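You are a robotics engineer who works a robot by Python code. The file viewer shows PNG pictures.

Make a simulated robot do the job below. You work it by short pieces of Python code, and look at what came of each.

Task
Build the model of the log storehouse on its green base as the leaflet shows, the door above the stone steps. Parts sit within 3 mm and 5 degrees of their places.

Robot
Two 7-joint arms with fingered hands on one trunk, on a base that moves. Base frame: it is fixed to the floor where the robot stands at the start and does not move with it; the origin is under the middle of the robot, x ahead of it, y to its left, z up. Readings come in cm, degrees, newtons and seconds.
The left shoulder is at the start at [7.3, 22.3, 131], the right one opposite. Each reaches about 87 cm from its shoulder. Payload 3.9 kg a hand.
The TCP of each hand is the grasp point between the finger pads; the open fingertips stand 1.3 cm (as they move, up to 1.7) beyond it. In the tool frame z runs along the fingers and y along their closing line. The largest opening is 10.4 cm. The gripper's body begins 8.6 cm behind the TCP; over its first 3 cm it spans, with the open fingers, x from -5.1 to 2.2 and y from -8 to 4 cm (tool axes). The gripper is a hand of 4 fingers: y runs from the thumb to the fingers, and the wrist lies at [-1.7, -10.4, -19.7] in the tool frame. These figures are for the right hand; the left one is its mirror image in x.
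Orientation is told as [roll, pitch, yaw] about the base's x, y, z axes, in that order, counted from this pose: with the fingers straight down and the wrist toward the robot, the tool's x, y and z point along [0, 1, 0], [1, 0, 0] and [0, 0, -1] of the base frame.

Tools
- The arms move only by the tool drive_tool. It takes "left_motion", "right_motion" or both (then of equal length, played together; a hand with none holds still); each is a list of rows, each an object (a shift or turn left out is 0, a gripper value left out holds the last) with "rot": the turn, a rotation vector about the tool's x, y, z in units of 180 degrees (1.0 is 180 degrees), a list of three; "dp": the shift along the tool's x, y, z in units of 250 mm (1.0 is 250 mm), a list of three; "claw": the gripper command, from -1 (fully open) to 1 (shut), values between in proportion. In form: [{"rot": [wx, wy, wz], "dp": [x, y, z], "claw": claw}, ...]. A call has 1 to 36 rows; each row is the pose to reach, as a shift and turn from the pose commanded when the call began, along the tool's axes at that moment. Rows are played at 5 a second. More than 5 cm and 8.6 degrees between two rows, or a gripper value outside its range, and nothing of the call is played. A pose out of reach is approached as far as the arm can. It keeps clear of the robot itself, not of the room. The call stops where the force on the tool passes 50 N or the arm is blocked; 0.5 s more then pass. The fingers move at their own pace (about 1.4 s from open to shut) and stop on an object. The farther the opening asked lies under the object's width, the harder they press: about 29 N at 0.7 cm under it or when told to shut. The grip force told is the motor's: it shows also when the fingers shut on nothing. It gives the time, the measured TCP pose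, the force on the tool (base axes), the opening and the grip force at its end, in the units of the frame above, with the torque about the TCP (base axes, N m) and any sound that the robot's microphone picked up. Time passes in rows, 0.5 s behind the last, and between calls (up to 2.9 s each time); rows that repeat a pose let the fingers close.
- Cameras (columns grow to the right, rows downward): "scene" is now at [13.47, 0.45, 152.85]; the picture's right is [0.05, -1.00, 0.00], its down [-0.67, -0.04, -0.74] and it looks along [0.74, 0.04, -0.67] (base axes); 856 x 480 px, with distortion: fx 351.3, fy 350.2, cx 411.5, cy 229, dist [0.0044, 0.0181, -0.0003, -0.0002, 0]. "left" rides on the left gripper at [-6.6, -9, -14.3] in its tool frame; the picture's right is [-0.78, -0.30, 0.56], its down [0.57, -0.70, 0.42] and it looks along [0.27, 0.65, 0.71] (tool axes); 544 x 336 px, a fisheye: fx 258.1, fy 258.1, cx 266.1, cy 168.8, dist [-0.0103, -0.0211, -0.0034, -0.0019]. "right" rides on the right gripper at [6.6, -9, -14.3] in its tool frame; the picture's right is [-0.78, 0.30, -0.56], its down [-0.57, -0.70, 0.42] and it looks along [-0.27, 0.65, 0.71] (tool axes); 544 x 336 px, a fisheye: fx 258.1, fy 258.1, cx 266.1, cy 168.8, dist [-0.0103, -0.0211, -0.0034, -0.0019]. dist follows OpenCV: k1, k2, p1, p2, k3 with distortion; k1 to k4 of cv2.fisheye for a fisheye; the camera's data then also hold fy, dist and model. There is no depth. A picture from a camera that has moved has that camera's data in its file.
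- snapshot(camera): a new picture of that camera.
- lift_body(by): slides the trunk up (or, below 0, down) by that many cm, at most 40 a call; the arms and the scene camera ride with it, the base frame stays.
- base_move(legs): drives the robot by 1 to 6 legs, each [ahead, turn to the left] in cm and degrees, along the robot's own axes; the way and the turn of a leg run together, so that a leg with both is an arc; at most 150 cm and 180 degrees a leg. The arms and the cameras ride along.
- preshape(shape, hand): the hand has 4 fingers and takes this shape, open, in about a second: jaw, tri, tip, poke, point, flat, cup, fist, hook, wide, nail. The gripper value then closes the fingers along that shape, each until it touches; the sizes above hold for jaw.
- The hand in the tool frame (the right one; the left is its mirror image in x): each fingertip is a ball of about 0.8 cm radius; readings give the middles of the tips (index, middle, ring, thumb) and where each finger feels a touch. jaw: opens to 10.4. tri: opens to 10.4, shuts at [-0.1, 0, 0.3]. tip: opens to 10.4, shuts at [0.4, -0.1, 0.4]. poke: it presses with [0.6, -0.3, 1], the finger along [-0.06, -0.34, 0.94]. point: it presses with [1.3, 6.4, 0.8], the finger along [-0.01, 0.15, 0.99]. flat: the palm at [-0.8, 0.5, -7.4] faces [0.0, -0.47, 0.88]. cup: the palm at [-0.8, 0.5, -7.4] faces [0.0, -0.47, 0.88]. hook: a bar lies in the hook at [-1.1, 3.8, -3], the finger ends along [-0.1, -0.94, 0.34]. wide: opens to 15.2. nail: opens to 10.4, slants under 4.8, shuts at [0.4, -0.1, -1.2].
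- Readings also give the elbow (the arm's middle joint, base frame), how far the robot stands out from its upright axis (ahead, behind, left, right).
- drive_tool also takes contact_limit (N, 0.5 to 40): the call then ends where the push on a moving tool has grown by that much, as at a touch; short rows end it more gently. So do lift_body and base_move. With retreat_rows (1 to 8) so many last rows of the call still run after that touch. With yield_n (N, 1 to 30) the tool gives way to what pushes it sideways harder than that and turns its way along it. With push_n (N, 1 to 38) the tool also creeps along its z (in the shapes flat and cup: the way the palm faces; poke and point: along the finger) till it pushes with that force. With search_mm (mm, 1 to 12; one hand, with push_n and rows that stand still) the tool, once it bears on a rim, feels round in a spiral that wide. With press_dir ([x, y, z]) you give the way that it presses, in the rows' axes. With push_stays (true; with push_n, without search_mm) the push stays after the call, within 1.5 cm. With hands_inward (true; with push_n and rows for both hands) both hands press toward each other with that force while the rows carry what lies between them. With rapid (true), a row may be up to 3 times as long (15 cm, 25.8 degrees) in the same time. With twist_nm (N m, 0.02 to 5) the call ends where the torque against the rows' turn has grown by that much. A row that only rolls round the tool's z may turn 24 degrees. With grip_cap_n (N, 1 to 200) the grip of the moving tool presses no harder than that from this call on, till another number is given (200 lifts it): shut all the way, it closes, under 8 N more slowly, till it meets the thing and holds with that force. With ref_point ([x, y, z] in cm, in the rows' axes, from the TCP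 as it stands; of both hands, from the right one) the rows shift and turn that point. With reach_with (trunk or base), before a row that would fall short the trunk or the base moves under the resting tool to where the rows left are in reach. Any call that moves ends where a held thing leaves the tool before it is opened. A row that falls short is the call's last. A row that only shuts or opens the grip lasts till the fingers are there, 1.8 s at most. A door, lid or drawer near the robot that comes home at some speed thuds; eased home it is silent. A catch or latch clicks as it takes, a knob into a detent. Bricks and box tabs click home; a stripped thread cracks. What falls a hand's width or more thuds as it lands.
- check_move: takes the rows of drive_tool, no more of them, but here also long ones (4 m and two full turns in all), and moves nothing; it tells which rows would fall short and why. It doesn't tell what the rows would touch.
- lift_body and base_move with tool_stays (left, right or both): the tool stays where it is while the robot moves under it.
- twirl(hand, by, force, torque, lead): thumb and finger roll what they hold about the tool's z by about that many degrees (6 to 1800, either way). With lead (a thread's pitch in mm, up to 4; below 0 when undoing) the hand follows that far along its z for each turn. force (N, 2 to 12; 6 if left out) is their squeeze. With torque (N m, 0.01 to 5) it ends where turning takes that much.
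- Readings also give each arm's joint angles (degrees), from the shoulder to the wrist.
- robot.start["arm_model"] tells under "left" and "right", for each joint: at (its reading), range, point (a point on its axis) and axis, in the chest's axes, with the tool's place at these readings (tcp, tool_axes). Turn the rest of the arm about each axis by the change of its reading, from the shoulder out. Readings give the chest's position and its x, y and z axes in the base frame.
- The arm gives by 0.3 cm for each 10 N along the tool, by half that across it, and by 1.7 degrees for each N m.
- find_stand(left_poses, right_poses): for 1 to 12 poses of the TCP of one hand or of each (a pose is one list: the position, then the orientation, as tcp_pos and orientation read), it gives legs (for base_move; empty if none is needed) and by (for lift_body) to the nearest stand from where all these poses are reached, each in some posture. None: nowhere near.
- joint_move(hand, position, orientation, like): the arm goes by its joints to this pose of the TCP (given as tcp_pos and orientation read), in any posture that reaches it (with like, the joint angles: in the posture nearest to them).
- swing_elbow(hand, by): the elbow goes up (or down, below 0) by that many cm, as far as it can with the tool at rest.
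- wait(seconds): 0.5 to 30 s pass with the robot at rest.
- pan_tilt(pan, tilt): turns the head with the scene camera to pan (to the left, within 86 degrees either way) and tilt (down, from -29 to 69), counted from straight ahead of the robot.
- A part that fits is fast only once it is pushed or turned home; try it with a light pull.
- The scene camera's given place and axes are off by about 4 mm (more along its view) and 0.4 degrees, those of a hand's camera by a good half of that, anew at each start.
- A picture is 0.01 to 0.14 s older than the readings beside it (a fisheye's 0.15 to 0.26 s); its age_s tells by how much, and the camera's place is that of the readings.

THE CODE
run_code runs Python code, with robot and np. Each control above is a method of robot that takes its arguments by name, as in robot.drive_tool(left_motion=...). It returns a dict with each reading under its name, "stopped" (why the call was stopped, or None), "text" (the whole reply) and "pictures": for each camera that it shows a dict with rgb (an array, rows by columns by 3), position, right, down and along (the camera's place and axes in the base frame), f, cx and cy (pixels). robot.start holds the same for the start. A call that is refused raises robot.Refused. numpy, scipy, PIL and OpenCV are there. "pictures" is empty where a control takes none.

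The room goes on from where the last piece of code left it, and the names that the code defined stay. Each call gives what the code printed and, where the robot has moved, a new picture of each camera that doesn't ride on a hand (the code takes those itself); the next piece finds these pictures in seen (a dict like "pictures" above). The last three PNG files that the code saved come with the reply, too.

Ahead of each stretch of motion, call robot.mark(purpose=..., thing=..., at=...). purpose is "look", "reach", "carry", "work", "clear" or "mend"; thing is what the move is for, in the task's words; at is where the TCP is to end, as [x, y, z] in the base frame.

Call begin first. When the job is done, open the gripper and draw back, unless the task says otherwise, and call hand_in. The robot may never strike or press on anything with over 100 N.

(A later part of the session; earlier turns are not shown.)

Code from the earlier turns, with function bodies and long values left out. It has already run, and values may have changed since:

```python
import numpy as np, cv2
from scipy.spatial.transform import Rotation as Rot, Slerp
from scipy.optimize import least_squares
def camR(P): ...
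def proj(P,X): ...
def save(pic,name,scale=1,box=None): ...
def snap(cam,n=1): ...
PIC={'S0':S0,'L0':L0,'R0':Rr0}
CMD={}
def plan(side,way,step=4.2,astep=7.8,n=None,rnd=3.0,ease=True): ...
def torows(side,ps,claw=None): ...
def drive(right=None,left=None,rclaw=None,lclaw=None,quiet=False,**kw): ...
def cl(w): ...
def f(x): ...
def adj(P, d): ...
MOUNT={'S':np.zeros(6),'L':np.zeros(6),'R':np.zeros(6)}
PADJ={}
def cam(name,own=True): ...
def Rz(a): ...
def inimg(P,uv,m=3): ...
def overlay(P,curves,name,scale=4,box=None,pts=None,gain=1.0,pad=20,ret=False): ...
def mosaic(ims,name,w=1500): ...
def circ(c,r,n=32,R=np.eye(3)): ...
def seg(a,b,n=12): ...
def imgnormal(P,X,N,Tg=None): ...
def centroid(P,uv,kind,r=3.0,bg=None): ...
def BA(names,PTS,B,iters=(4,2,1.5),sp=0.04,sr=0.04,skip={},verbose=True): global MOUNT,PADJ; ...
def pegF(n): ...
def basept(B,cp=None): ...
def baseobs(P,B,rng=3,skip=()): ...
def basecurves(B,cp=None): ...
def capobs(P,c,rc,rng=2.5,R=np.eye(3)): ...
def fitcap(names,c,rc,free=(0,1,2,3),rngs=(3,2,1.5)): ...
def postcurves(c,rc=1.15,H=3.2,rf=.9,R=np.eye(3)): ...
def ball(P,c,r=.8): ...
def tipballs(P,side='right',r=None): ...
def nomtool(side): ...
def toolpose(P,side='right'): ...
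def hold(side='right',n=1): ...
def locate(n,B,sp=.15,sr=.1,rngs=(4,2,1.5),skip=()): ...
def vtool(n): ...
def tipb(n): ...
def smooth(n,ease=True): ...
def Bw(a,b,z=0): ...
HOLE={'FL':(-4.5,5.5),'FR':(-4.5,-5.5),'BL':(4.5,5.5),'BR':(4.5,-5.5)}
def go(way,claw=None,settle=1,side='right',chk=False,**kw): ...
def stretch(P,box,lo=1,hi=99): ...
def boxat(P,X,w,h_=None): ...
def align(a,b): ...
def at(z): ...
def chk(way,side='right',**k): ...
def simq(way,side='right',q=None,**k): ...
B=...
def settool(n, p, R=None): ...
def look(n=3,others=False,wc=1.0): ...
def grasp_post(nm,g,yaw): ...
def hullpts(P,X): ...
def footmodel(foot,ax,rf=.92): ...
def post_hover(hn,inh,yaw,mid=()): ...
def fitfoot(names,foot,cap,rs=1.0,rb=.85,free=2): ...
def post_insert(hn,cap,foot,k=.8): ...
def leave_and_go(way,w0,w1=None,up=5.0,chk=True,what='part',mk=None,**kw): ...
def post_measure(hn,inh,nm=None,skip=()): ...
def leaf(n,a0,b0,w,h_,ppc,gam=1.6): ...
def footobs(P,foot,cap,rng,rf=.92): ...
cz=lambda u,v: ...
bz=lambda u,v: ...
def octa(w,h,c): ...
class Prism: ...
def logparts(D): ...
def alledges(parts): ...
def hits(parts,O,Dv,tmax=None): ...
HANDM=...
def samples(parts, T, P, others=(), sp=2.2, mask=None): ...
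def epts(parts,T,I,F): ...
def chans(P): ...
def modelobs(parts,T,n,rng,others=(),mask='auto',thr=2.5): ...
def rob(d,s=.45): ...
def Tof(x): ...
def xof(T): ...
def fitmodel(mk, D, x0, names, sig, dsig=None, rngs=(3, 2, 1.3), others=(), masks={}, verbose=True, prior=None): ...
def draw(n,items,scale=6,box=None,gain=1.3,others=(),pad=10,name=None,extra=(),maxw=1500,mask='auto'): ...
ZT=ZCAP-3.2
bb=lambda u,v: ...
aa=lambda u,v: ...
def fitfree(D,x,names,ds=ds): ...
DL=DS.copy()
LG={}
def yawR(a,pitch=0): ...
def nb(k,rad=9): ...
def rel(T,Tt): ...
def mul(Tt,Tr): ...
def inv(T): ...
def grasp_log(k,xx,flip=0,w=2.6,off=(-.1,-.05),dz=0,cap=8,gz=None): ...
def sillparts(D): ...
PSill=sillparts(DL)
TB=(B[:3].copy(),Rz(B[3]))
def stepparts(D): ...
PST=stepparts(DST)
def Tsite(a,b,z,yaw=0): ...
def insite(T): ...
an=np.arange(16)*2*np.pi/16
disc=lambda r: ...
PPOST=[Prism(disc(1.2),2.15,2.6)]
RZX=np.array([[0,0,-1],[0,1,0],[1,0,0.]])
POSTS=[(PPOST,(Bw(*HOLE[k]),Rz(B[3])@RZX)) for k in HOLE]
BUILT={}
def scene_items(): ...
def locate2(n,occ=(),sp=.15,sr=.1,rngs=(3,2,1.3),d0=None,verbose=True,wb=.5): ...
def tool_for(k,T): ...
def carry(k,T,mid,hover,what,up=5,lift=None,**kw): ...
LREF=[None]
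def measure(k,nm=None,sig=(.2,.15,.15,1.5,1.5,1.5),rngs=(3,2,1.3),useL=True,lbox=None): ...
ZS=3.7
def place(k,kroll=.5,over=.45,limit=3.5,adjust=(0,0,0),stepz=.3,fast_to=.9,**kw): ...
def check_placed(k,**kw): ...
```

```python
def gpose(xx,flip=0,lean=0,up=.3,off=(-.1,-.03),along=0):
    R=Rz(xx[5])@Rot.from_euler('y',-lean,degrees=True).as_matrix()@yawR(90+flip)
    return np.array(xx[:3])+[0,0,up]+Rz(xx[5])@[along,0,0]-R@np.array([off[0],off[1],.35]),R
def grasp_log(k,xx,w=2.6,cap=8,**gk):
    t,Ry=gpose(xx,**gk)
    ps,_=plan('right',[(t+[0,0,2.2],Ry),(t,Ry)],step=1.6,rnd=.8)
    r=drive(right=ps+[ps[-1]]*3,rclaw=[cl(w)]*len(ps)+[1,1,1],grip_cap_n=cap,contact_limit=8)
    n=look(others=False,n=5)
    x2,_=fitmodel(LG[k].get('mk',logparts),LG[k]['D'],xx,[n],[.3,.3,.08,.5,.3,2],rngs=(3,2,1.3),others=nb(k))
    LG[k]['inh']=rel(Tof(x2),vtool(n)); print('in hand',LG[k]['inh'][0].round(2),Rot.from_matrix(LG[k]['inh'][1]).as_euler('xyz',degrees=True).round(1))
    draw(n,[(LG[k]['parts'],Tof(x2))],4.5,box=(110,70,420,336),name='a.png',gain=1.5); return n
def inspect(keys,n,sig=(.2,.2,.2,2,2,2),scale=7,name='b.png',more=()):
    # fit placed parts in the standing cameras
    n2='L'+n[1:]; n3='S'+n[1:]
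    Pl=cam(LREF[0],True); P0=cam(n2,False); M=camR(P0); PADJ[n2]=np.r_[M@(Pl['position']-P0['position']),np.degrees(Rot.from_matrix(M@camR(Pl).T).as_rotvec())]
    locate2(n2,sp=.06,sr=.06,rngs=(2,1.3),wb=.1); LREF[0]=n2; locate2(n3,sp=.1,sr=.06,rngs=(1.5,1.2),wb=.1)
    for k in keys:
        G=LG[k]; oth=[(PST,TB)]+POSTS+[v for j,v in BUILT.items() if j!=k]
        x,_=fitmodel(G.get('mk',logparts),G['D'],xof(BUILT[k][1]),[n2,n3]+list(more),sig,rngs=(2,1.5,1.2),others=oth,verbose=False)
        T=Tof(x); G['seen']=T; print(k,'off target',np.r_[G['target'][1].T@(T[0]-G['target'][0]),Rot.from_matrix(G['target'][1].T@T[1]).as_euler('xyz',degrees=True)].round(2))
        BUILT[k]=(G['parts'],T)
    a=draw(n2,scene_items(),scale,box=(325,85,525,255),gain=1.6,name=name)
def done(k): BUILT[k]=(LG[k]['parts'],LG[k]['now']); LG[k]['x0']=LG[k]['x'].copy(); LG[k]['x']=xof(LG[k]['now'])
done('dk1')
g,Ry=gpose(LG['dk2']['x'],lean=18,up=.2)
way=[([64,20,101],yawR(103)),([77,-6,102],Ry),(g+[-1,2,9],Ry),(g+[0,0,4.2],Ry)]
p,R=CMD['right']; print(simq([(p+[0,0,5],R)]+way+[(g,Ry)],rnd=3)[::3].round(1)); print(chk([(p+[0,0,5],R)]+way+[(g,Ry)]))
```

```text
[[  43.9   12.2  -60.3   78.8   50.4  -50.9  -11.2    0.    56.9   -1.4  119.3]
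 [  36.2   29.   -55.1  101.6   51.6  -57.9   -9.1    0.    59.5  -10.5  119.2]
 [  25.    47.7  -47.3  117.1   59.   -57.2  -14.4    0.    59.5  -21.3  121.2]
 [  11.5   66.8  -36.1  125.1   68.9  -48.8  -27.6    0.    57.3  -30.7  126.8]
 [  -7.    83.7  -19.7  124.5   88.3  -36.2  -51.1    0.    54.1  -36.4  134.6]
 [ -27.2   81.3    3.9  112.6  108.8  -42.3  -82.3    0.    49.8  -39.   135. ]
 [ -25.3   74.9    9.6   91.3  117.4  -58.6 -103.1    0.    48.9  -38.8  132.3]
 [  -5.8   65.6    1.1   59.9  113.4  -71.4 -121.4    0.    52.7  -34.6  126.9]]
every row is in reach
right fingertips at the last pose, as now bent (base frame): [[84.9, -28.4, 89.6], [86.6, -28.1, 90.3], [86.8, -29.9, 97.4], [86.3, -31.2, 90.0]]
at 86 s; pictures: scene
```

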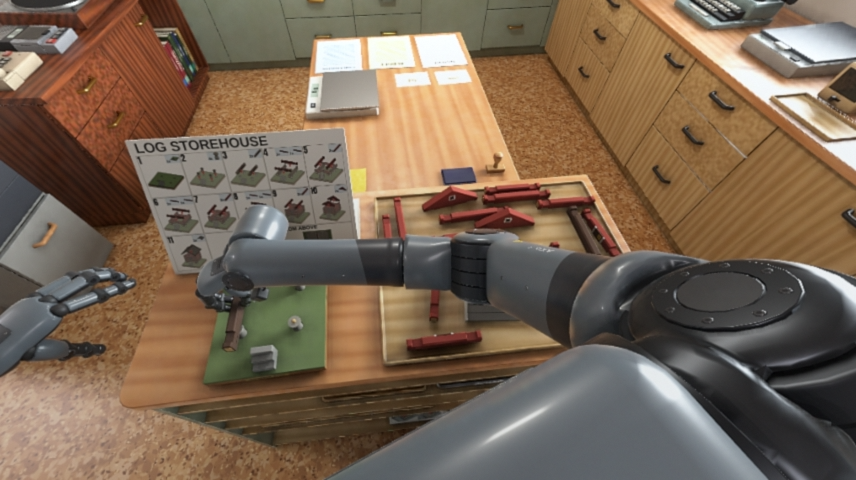

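```python
for lean in (0,5,10):
    g,Ry=gpose(LG['dk2']['x'],lean=lean)
    way=[([64,20,101],yawR(103)),([77,-6,102],Ry),(g+[-1,2,9],Ry),(g+[0,0,4.2],Ry)]
    t=chk([(p+[0,0,5],R)]+way+[(g,Ry)]).split('\n')[0]; q=simq([(p+[0,0,5],R)]+way+[(g,Ry)],rnd=3)[-1]; print(lean,t[:100],q.round(1))
    if 'every' in t and q[3]>40: break
print('lean',lean)
r=leave_and_go(way,2.8,2.5,what='first dark sill log',mk=('second dark sill log',g),rnd=3)
nm=look(others=True,n=8)
inspect(['dk1'],nm)
xx,_=fitmodel(sillparts,DL,LG['dk2']['x'],[nm],[.4,.4,0,0,0,1],rngs=(4,2.5,1.5,1.2),others=nb('dk2'))
draw(nm,[(PSill,Tof(xx))],3.5,box=(60,0,420,336),name='a.png')
```

```text
0 right hand would fall short: row 23, 24 (row 23: the arm is stretched; short by 1.2 cm and 0.0 degre [  27.1   55.9   -7.2   20.4   91.   -88.6 -123.6    0.7   61.7  -24.2  126.3]
5 every row is in reach [  21.5   59.   -12.7   27.3  102.8  -84.9 -124.6    0.    60.2  -26.5  126.1]
10 every row is in reach [  10.    61.5   -7.9   41.6  107.4  -79.2 -122.7    0.    57.1  -30.1  125.6]
lean 10
t 93.9 stop None | right [85.85, -29.76, 94.65] [-9.7, 0.1, 104.3] F [-0.9, 0.4, 0.4] T [-0.01, -0.03, 0.01] w 2.51 f 0.1
   q [1.7, 69.1, -7.7, 54.6, 115.0, -76.9, -116.3] elbow [55.33, -33.34, 128.14] tips [[0.92, 1.97, 0.43], [-1.07, 2.01, 0.39], [-3.05, -0.68, -5.38], [-0.02, -2.24, 0.31]] chest z 138.98
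   > right joints allow a turn about the tool's z of: [90.0, -80.0]
   meas-cmd [-0.31 -0.13  0.  ] [-0.17  0.27 -0.09]
R28 tool [ 85.78 -29.65  94.58] [ -9.6    0.17 104.2 ]  vs cmd [-0.38 -0.02 -0.06] [-0.26  0.35 -0.19]
L28 loc shift [ 0.02  0.04 -0.  ] rot [-0.    0.01  0.01] sd [0.04 0.04 0.04] n 30 360 rms 0.34
S28 loc shift [ 0.02 -0.    0.  ] rot [ 0.    0.01 -0.02] sd [0.06 0.06 0.07] n 89 375 rms 0.31
dk1 off target [ 0.02  0.03  0.15  2.62 -0.53 -0.27]
fit [ 86.31 -29.74  89.82   0.     0.    14.34] sd [0.01 0.01 0.   0.   0.   0.09]  n [248] rms 0.45
at 94 s; pictures: scene, b.png, a.png
```

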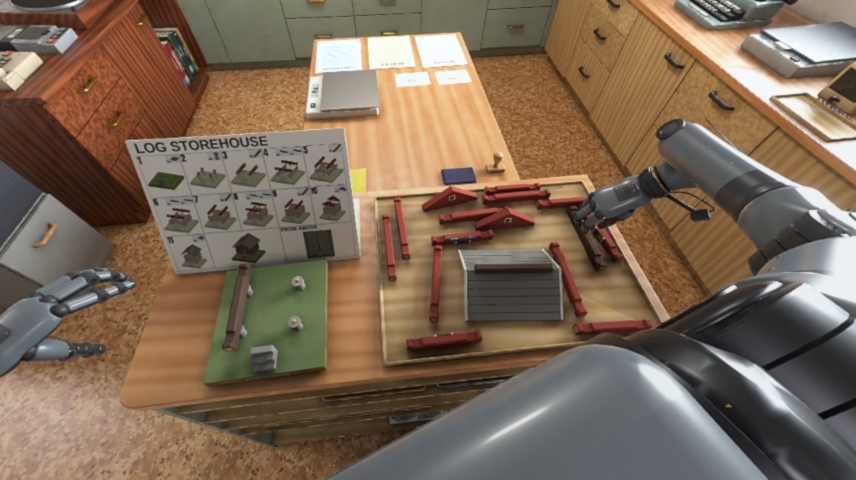

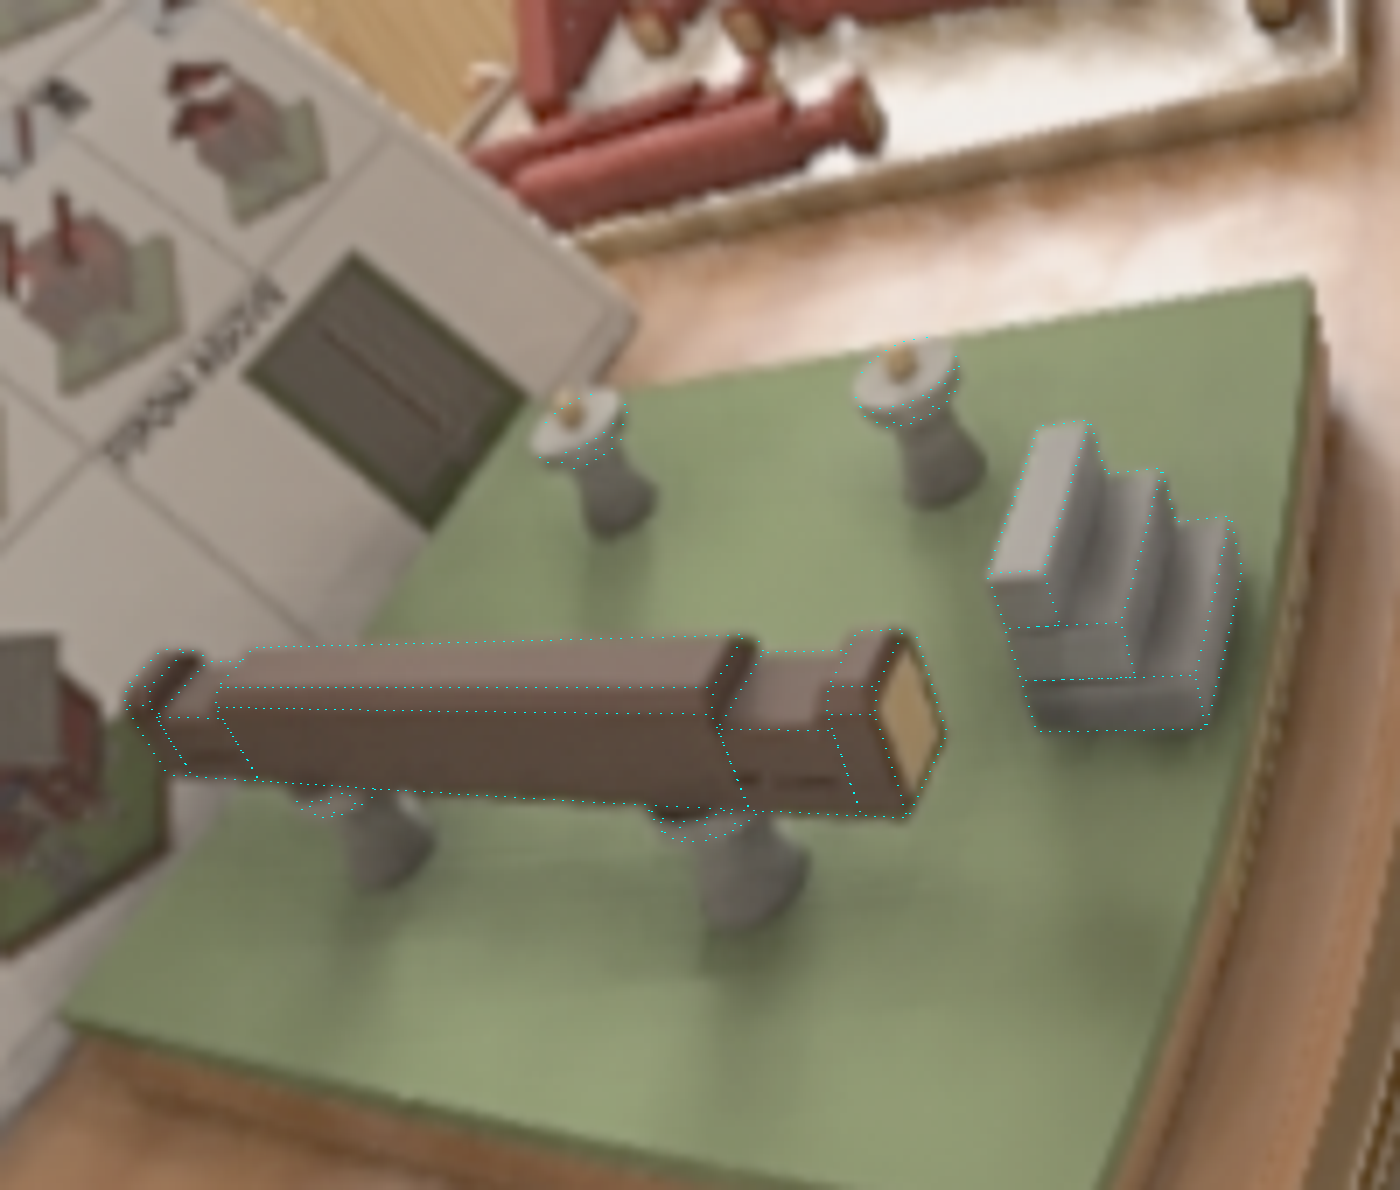

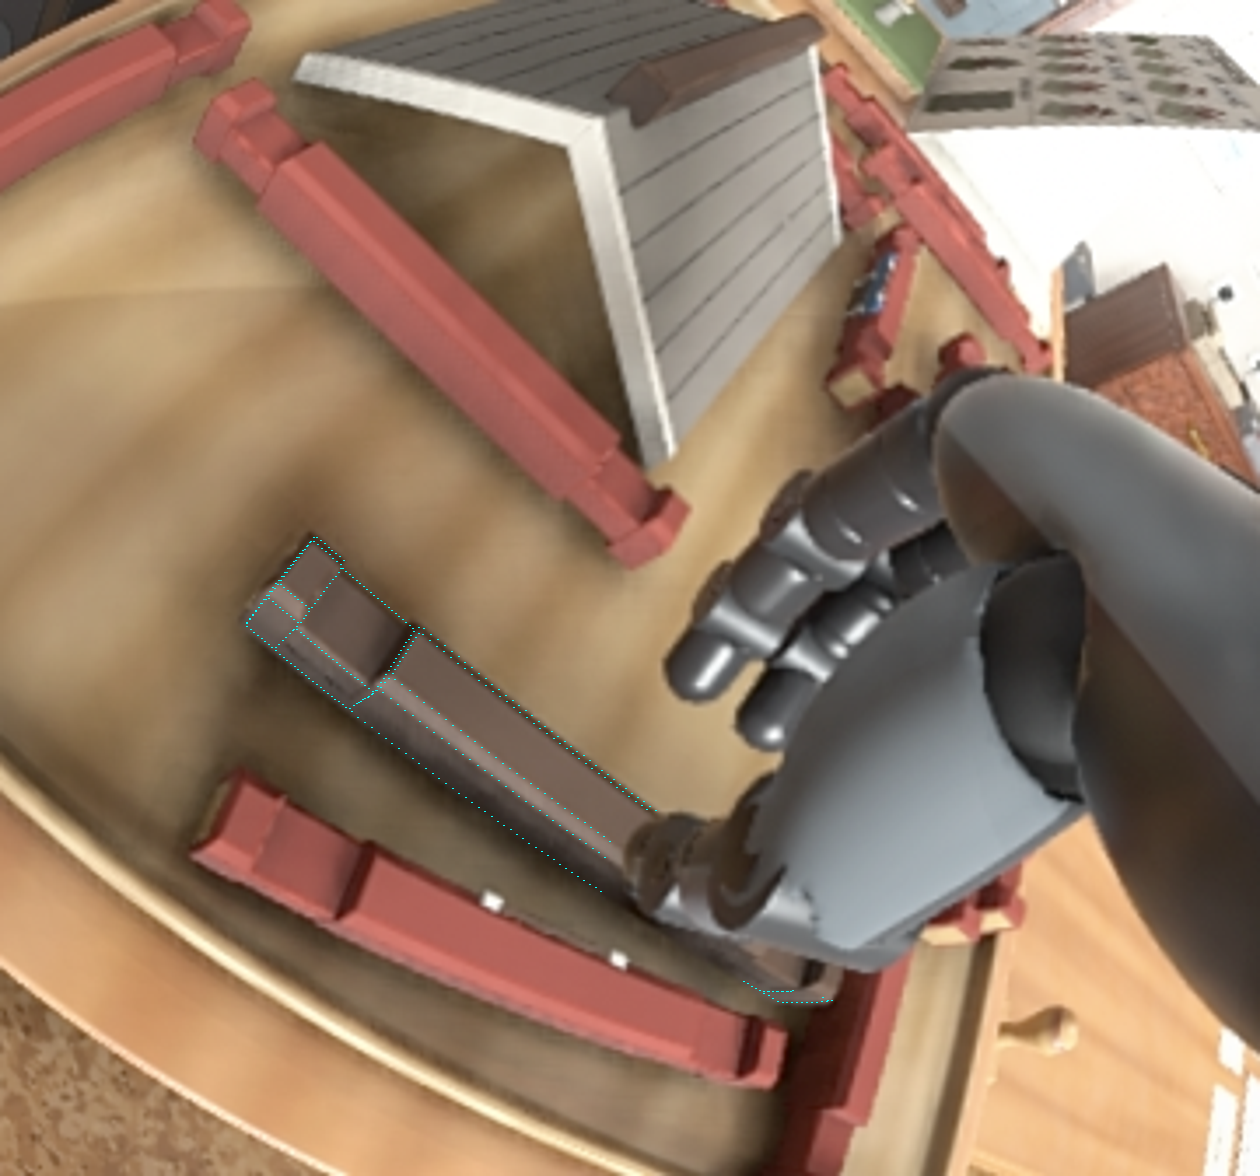

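```python
oth=[(PST,TB)]+POSTS
for names in (['R27','L28','S28'],['R26','L28','S28'],['R25','L25']):
    x0=xof(BUILT['dk1'][1]); x0[3]=0
    if 'R25' in names: x0=np.array([56.34,43.74,95.86,0,0.16,14.99])
    x,D=fitmodel(sillparts,DL,x0,names,[.2,.2,.2,.3 if 'R25' not in names else 2,1,1],[.1,.1,.1,.1,.15,.05,.1,0],rngs=(1.5,1.2,1.0),others=oth)
    print('   bottom',x[2]-D[4]-B[2],'top',x[2]+D[4]-B[2],'notch',x[2]+D[6]-B[2],insite(Tof(x)).round(2))
for hn,names in (('FR',['R25','R27','L28','S28']),('FL',['R17','R21','L23']),('BL',['R10','R17','R21','L23'])):
    x_,e=fitcap(names,Bw(*HOLE[hn],2.6),1.2,rngs=(1.5,1.2)); print(hn,insite((x_[:3],np.eye(3)))[:3].round(2),x_[3].round(2),round(e,2))
Pz=snap('left',25); PIC['L28']['rgb']=Pz['rgb']
ims=[]
for hn in ('FL','BL'):
    bx=boxat(cam('L28'),Bw(*HOLE[hn],2.6),22); Q=stretch(cam('L28'),bx,0.5,80)
    ims.append(overlay(Q,[],None,16,bx,ret=True)); 
    ims.append(overlay(Q,[circ(Bw(*HOLE[hn],2.6),1.2),seg(Bw(-8,6.4,2.6),Bw(8,6.4,2.6),30)],None,16,bx,ret=True))
mosaic(ims,'a.png')
```

```text
fit [56.41 43.77 94.16  0.05  0.03 14.63] sd [0.01 0.01 0.01 0.24 0.09 0.06] [9.032 7.022 1.084 0.893 1.181 0.264 0.507 0.88 ] n [253, 214, 163] rms 0.4
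   bottom 2.602475457950291 top 4.96529042337734 notch 4.290548876346406 [ 0.1   5.47  3.78  0.05  0.03 -0.87]
fit [56.42 43.78 94.17  0.01  0.14 14.53] sd [0.01 0.01 0.01 0.24 0.09 0.06] [9.034 7.066 1.044 0.888 1.184 0.257 0.513 0.88 ] n [264, 216, 163] rms 0.42
   bottom 2.607538427347805 top 4.974757344067797 notch 4.304303103333581 [ 0.11  5.48  3.79  0.01  0.14 -0.97]
fit [56.42 43.77 95.8  -1.01  0.93 15.21] sd [0.02 0.01 0.01 0.39 0.12 0.07] [9.007 7.016 1.076 0.887 1.181 0.254 0.496 0.88 ] n [265, 169] rms 0.4
   bottom 4.2364367335876665 top 6.598495122387973 notch 5.913247355374494 [ 0.11  5.47  5.42 -1.01  0.93 -0.29]
FR [-4.6  -5.49  2.64] 1.2 0.14
FL [-4.51  5.45  2.62] 1.2 0.11
BL [4.54 5.54 2.62] 1.2 0.1
at 94 s; pictures: a.png
```

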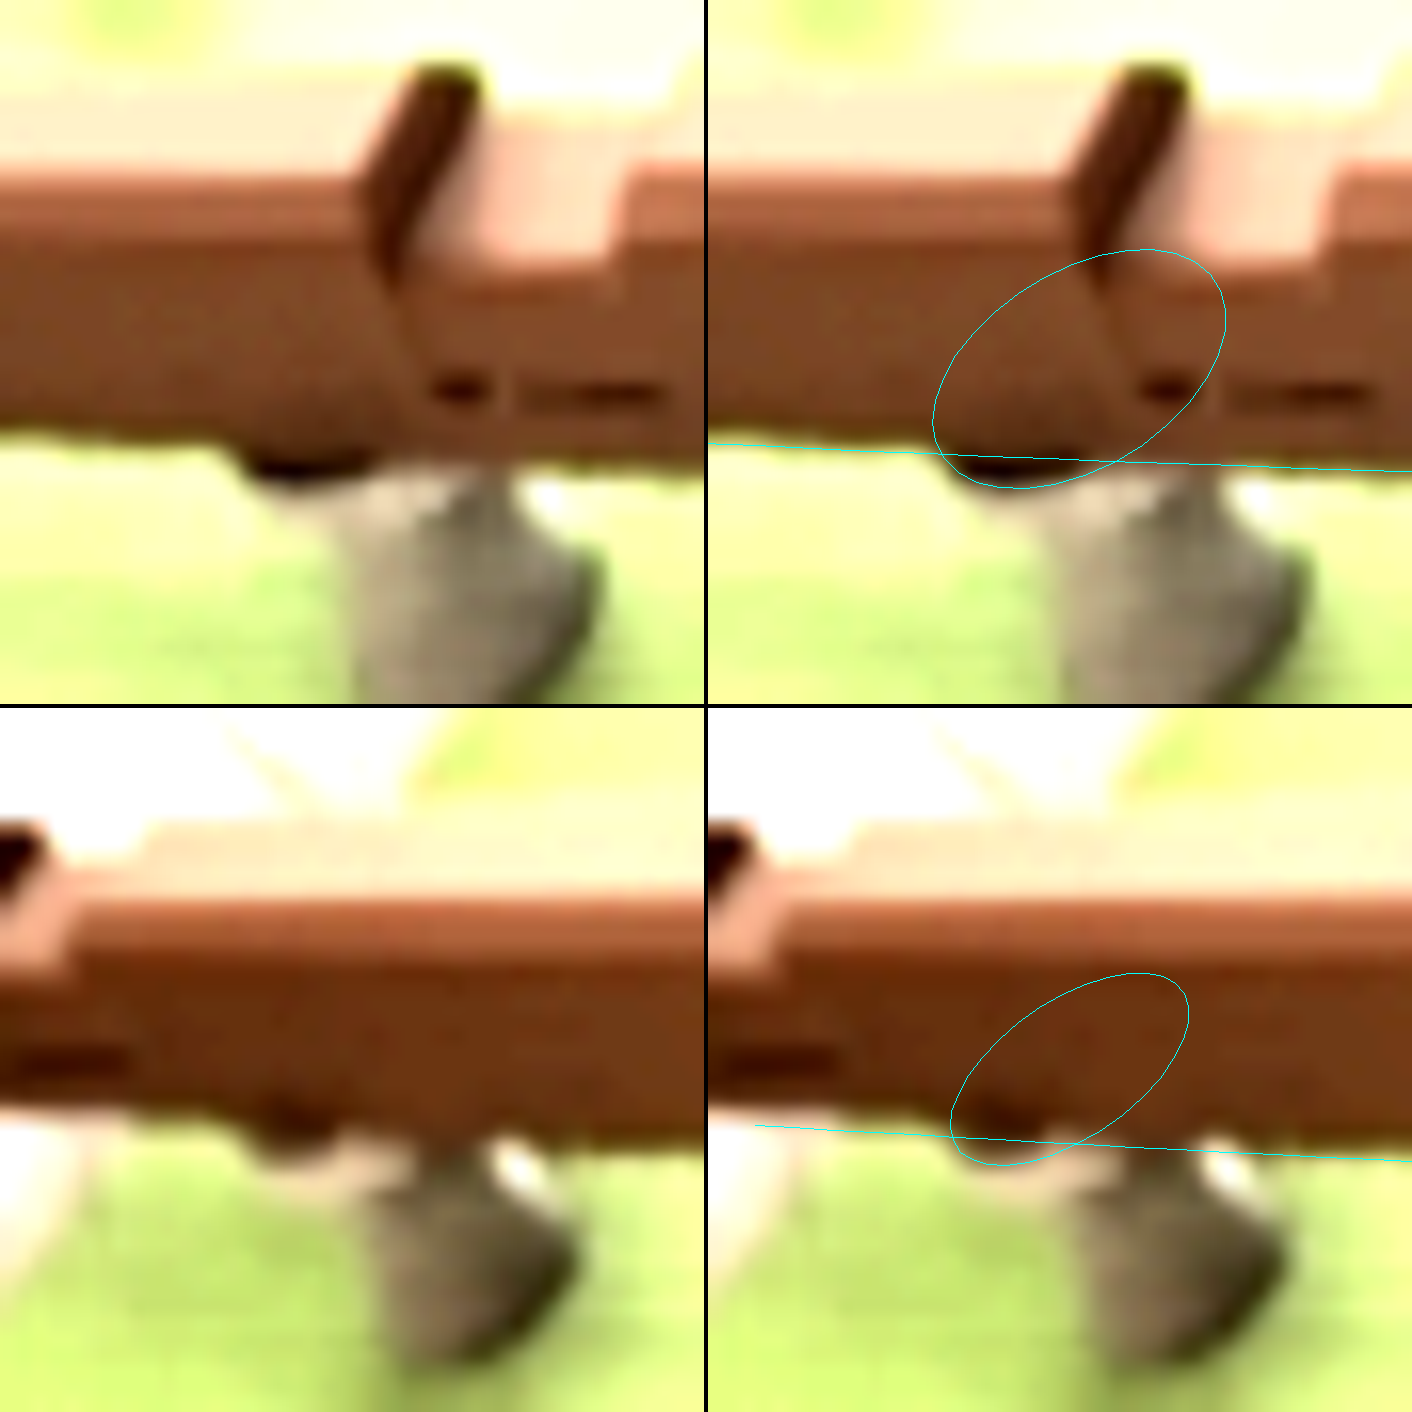

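```python
DSILL=np.array([9.0,7.0,1.07,.89,1.19,.26,.51,.88]); PSill=sillparts(DSILL); ZS=3.79
for k in ('dk1','dk2'): LG[k].update(D=DSILL,parts=PSill)
LG['dk1']['target']=Tsite(0,5.5,ZS); BUILT['dk1']=(PSill,Tsite(.1,5.47,ZS,-.85))
x0=xx.copy(); x0[2]=ZT+1.19
xx,_=fitmodel(sillparts,DSILL,x0,[nm],[.4,.4,.1,0,0,1],rngs=(2.5,1.5,1.2),others=nb('dk2'))
nm=grasp_log('dk2',xx,w=2.5,lean=10)
p,R=CMD['right']
carry('dk2',Tsite(0,-5.5,ZS),[([82,-19,100.5],R),([76,-4,101.5],R),([66,17,100],R)],1.3,'second dark sill log onto the right posts')
nm=measure('dk2')
```

```text
fit [ 86.27 -29.78  89.79   0.     0.    14.22] sd [0.01 0.02 0.04 0.   0.   0.08]  n [261] rms 0.39
t 97.7 stop None | right [86.21, -29.81, 90.34] [-10.1, 0.2, 104.3] F [-0.8, -0.1, 0.7] T [0.0, 0.0, -0.01] w 1.31 f 7.6
   q [10.2, 62.4, -10.3, 41.1, 109.9, -78.3, -123.5] elbow [57.2, -30.24, 125.89] tips [[0.82, 1.39, 0.41], [-1.06, 1.47, 0.39], [-3.0, -0.57, -6.22], [-0.02, -1.54, 0.27]] chest z 138.98
   > left_mean force: [-0.13, 0.09, 0.17]
   > right_mean force: [-0.25, -0.07, 0.17]
   > right_touch: [[0.79, 0.84, 0.4], [-1.06, 0.86, 0.28], -, [-0.01, -0.97, 0.34]]
   > right joints allow a turn about the tool's z of: [100.0, -20.0]
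   meas-cmd [ 0.1  -0.02 -0.08] [-0.17 -0.15  0.08]
R29 tool [ 86.17 -29.77  90.47] [-10.14   0.18 104.29]  vs cmd [0.06 0.02 0.05] [-0.14 -0.18  0.08]
fit [ 86.23 -29.68  89.78  -0.71   0.14  14.84] sd [0.01 0.02 0.03 0.25 0.15 0.12]  n [282] rms 0.42
in hand [0.02 0.09 0.63] [179.6 -10.3 179.4]
t 102.3 stop None | right [59.16, 33.07, 96.22] [-10.3, -0.6, 105.0] F [0.0, 0.3, 0.1] T [-0.01, 0.0, 0.0] w 1.04 f 6.5
   q [27.8, 28.0, -57.5, 103.1, 34.0, -53.6, -10.0] elbow [56.73, -12.72, 116.52] tips [[0.68, 0.68, 0.11], [-1.05, 1.09, 0.24], [-2.97, -0.39, -6.54], [0.07, -0.79, 0.12]] chest z 138.97
   > right joints allow a turn about the tool's z of: [80.0, -190.0]
   meas-cmd [-0.02  0.02  0.13] [ 0.07 -0.    0.05]
R30 tool [59.19 33.04 96.28] [-10.33  -0.64 105.09]  vs cmd [ 0.01 -0.01  0.19] [ 0.12 -0.02  0.14]
R30 loc shift [ 0.09 -0.02  0.03] rot [ 0.09 -0.05  0.07] sd [0.03 0.02 0.03] n 51 408 rms 0.41
L30 loc shift [ 0.01  0.01 -0.02] rot [-0.01  0.   -0.02] sd [0.03 0.03 0.04] n 22 399 rms 0.39
fit [59.28 33.16 95.43  0.19  0.21 15.15] sd [0.01 0.03 0.02 0.8  0.24 0.24]  n [65, 123] rms 0.54
in hand [0.11 0.08 0.81] | off target [ 0.03 -0.02  1.26  0.19  0.21 -0.35]
at 103 s; pictures: scene, a.png, b.png
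```

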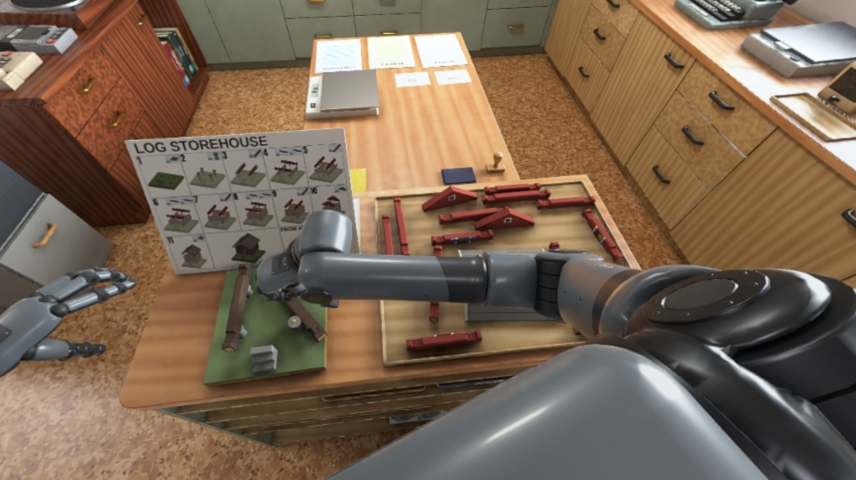

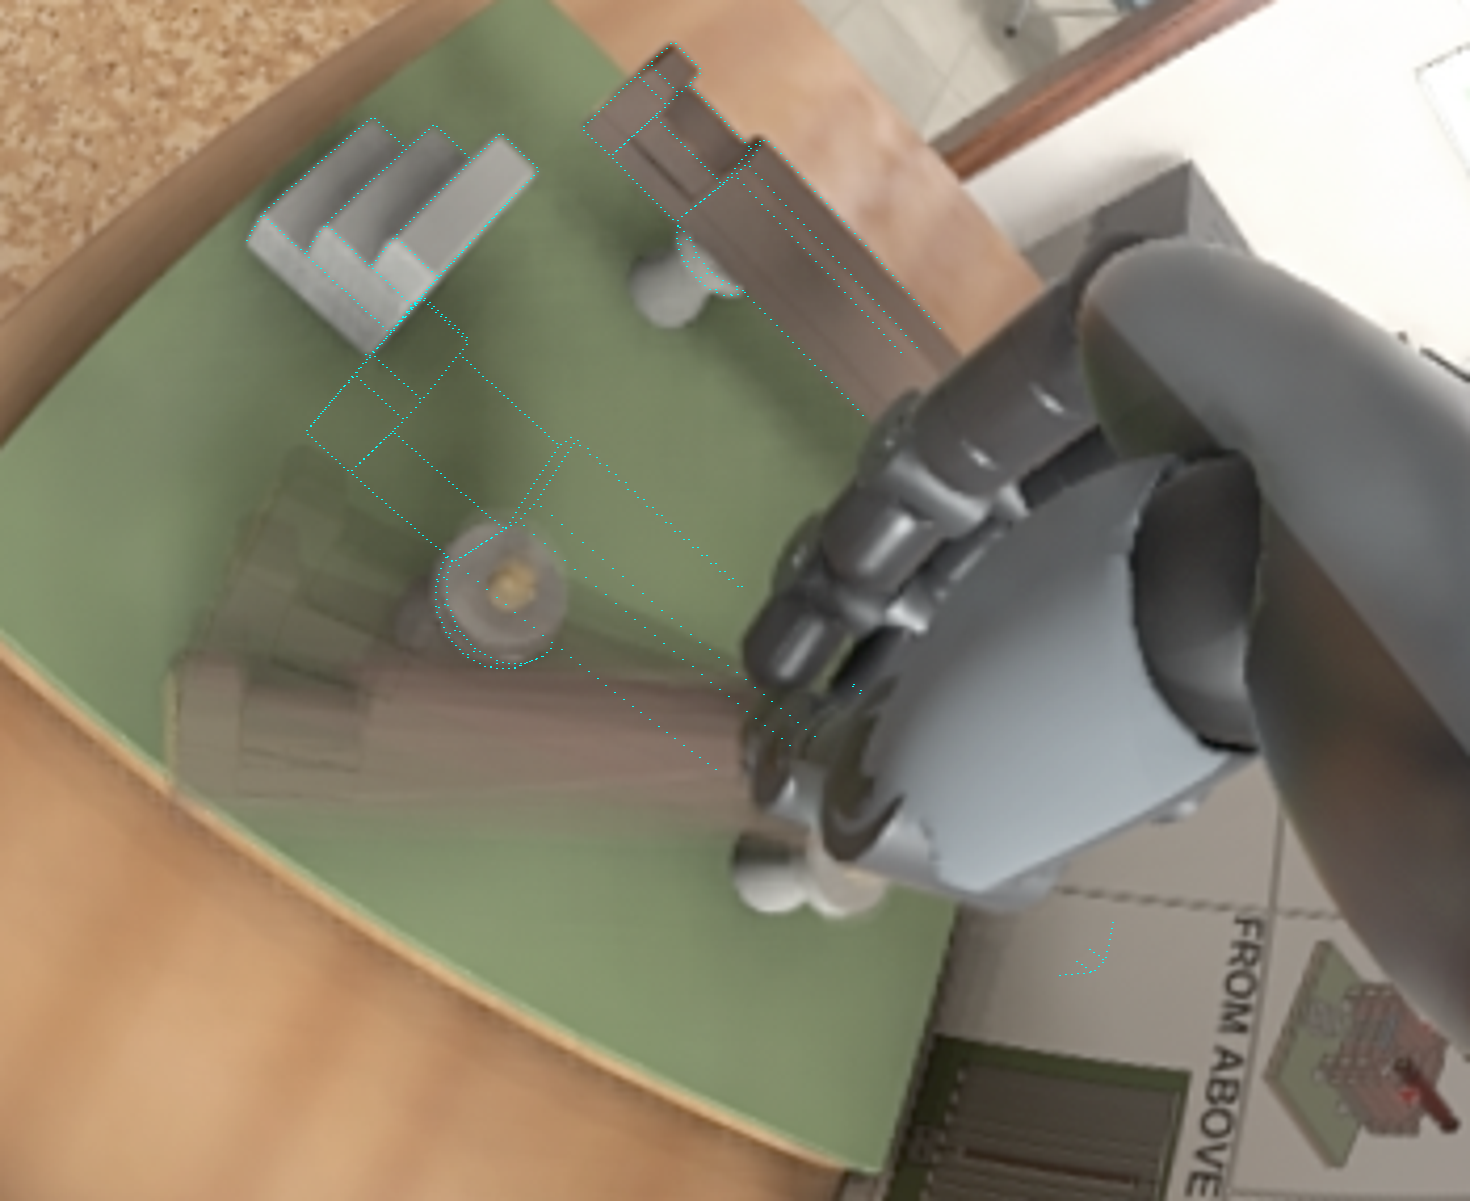

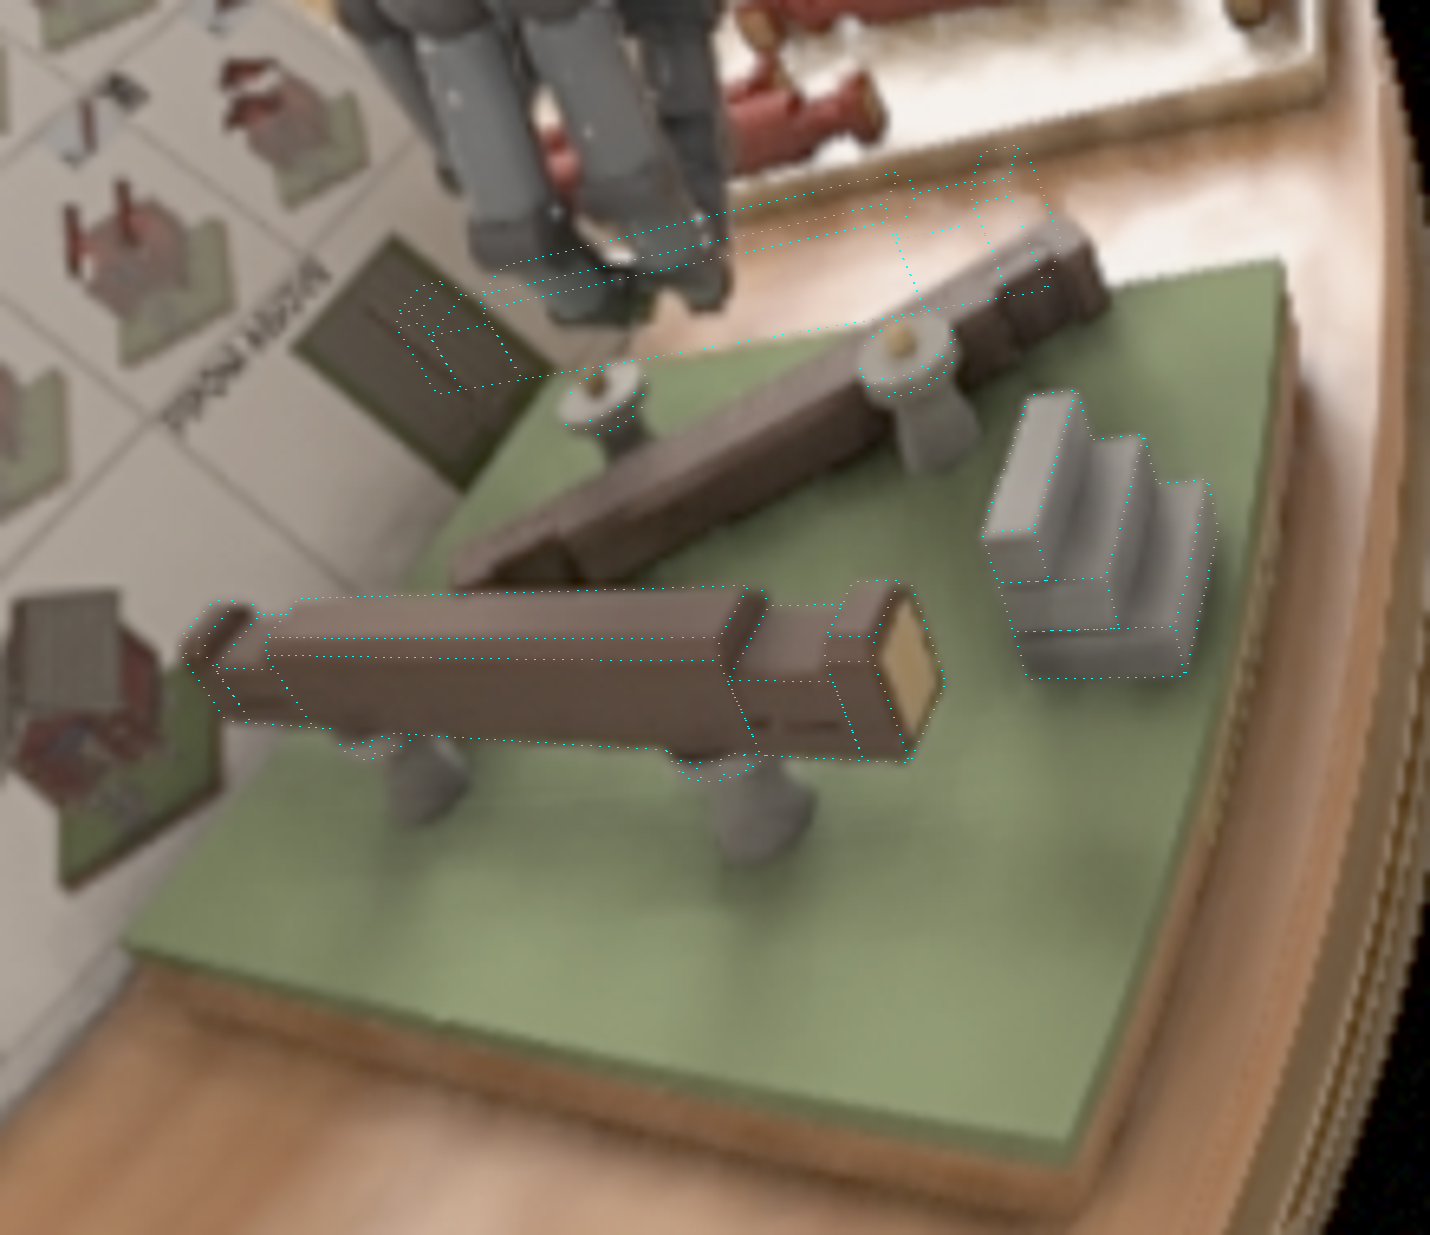

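```python
save(PIC['R29'],'c.png',7,(170,130,380,310))
nm=look(others=True,n=1); a=PIC[nm]['rgb'].astype(int); b=snap('right')['rgb'].astype(int); print('still?',np.abs(a-b).max(),np.abs(a-b).mean())
nm=look(others=True,n=6)
save(PIC[nm],'a.png',2.6); save(PIC['L'+nm[1:]],'b.png',6.5,(315,85,535,275))
```

```text
R31 tool [59.19 33.04 96.29] [-10.33  -0.64 105.09]  vs cmd [-0.08 -0.03  0.04] [-0.09  0.05 -0.07]
still? 18 5.353821997549019
R32 tool [59.19 33.04 96.29] [-10.33  -0.64 105.09]  vs cmd [-0.02 -0.02  0.04] [-0.  0. -0.]
at 103 s; pictures: c.png, a.png, b.png
```

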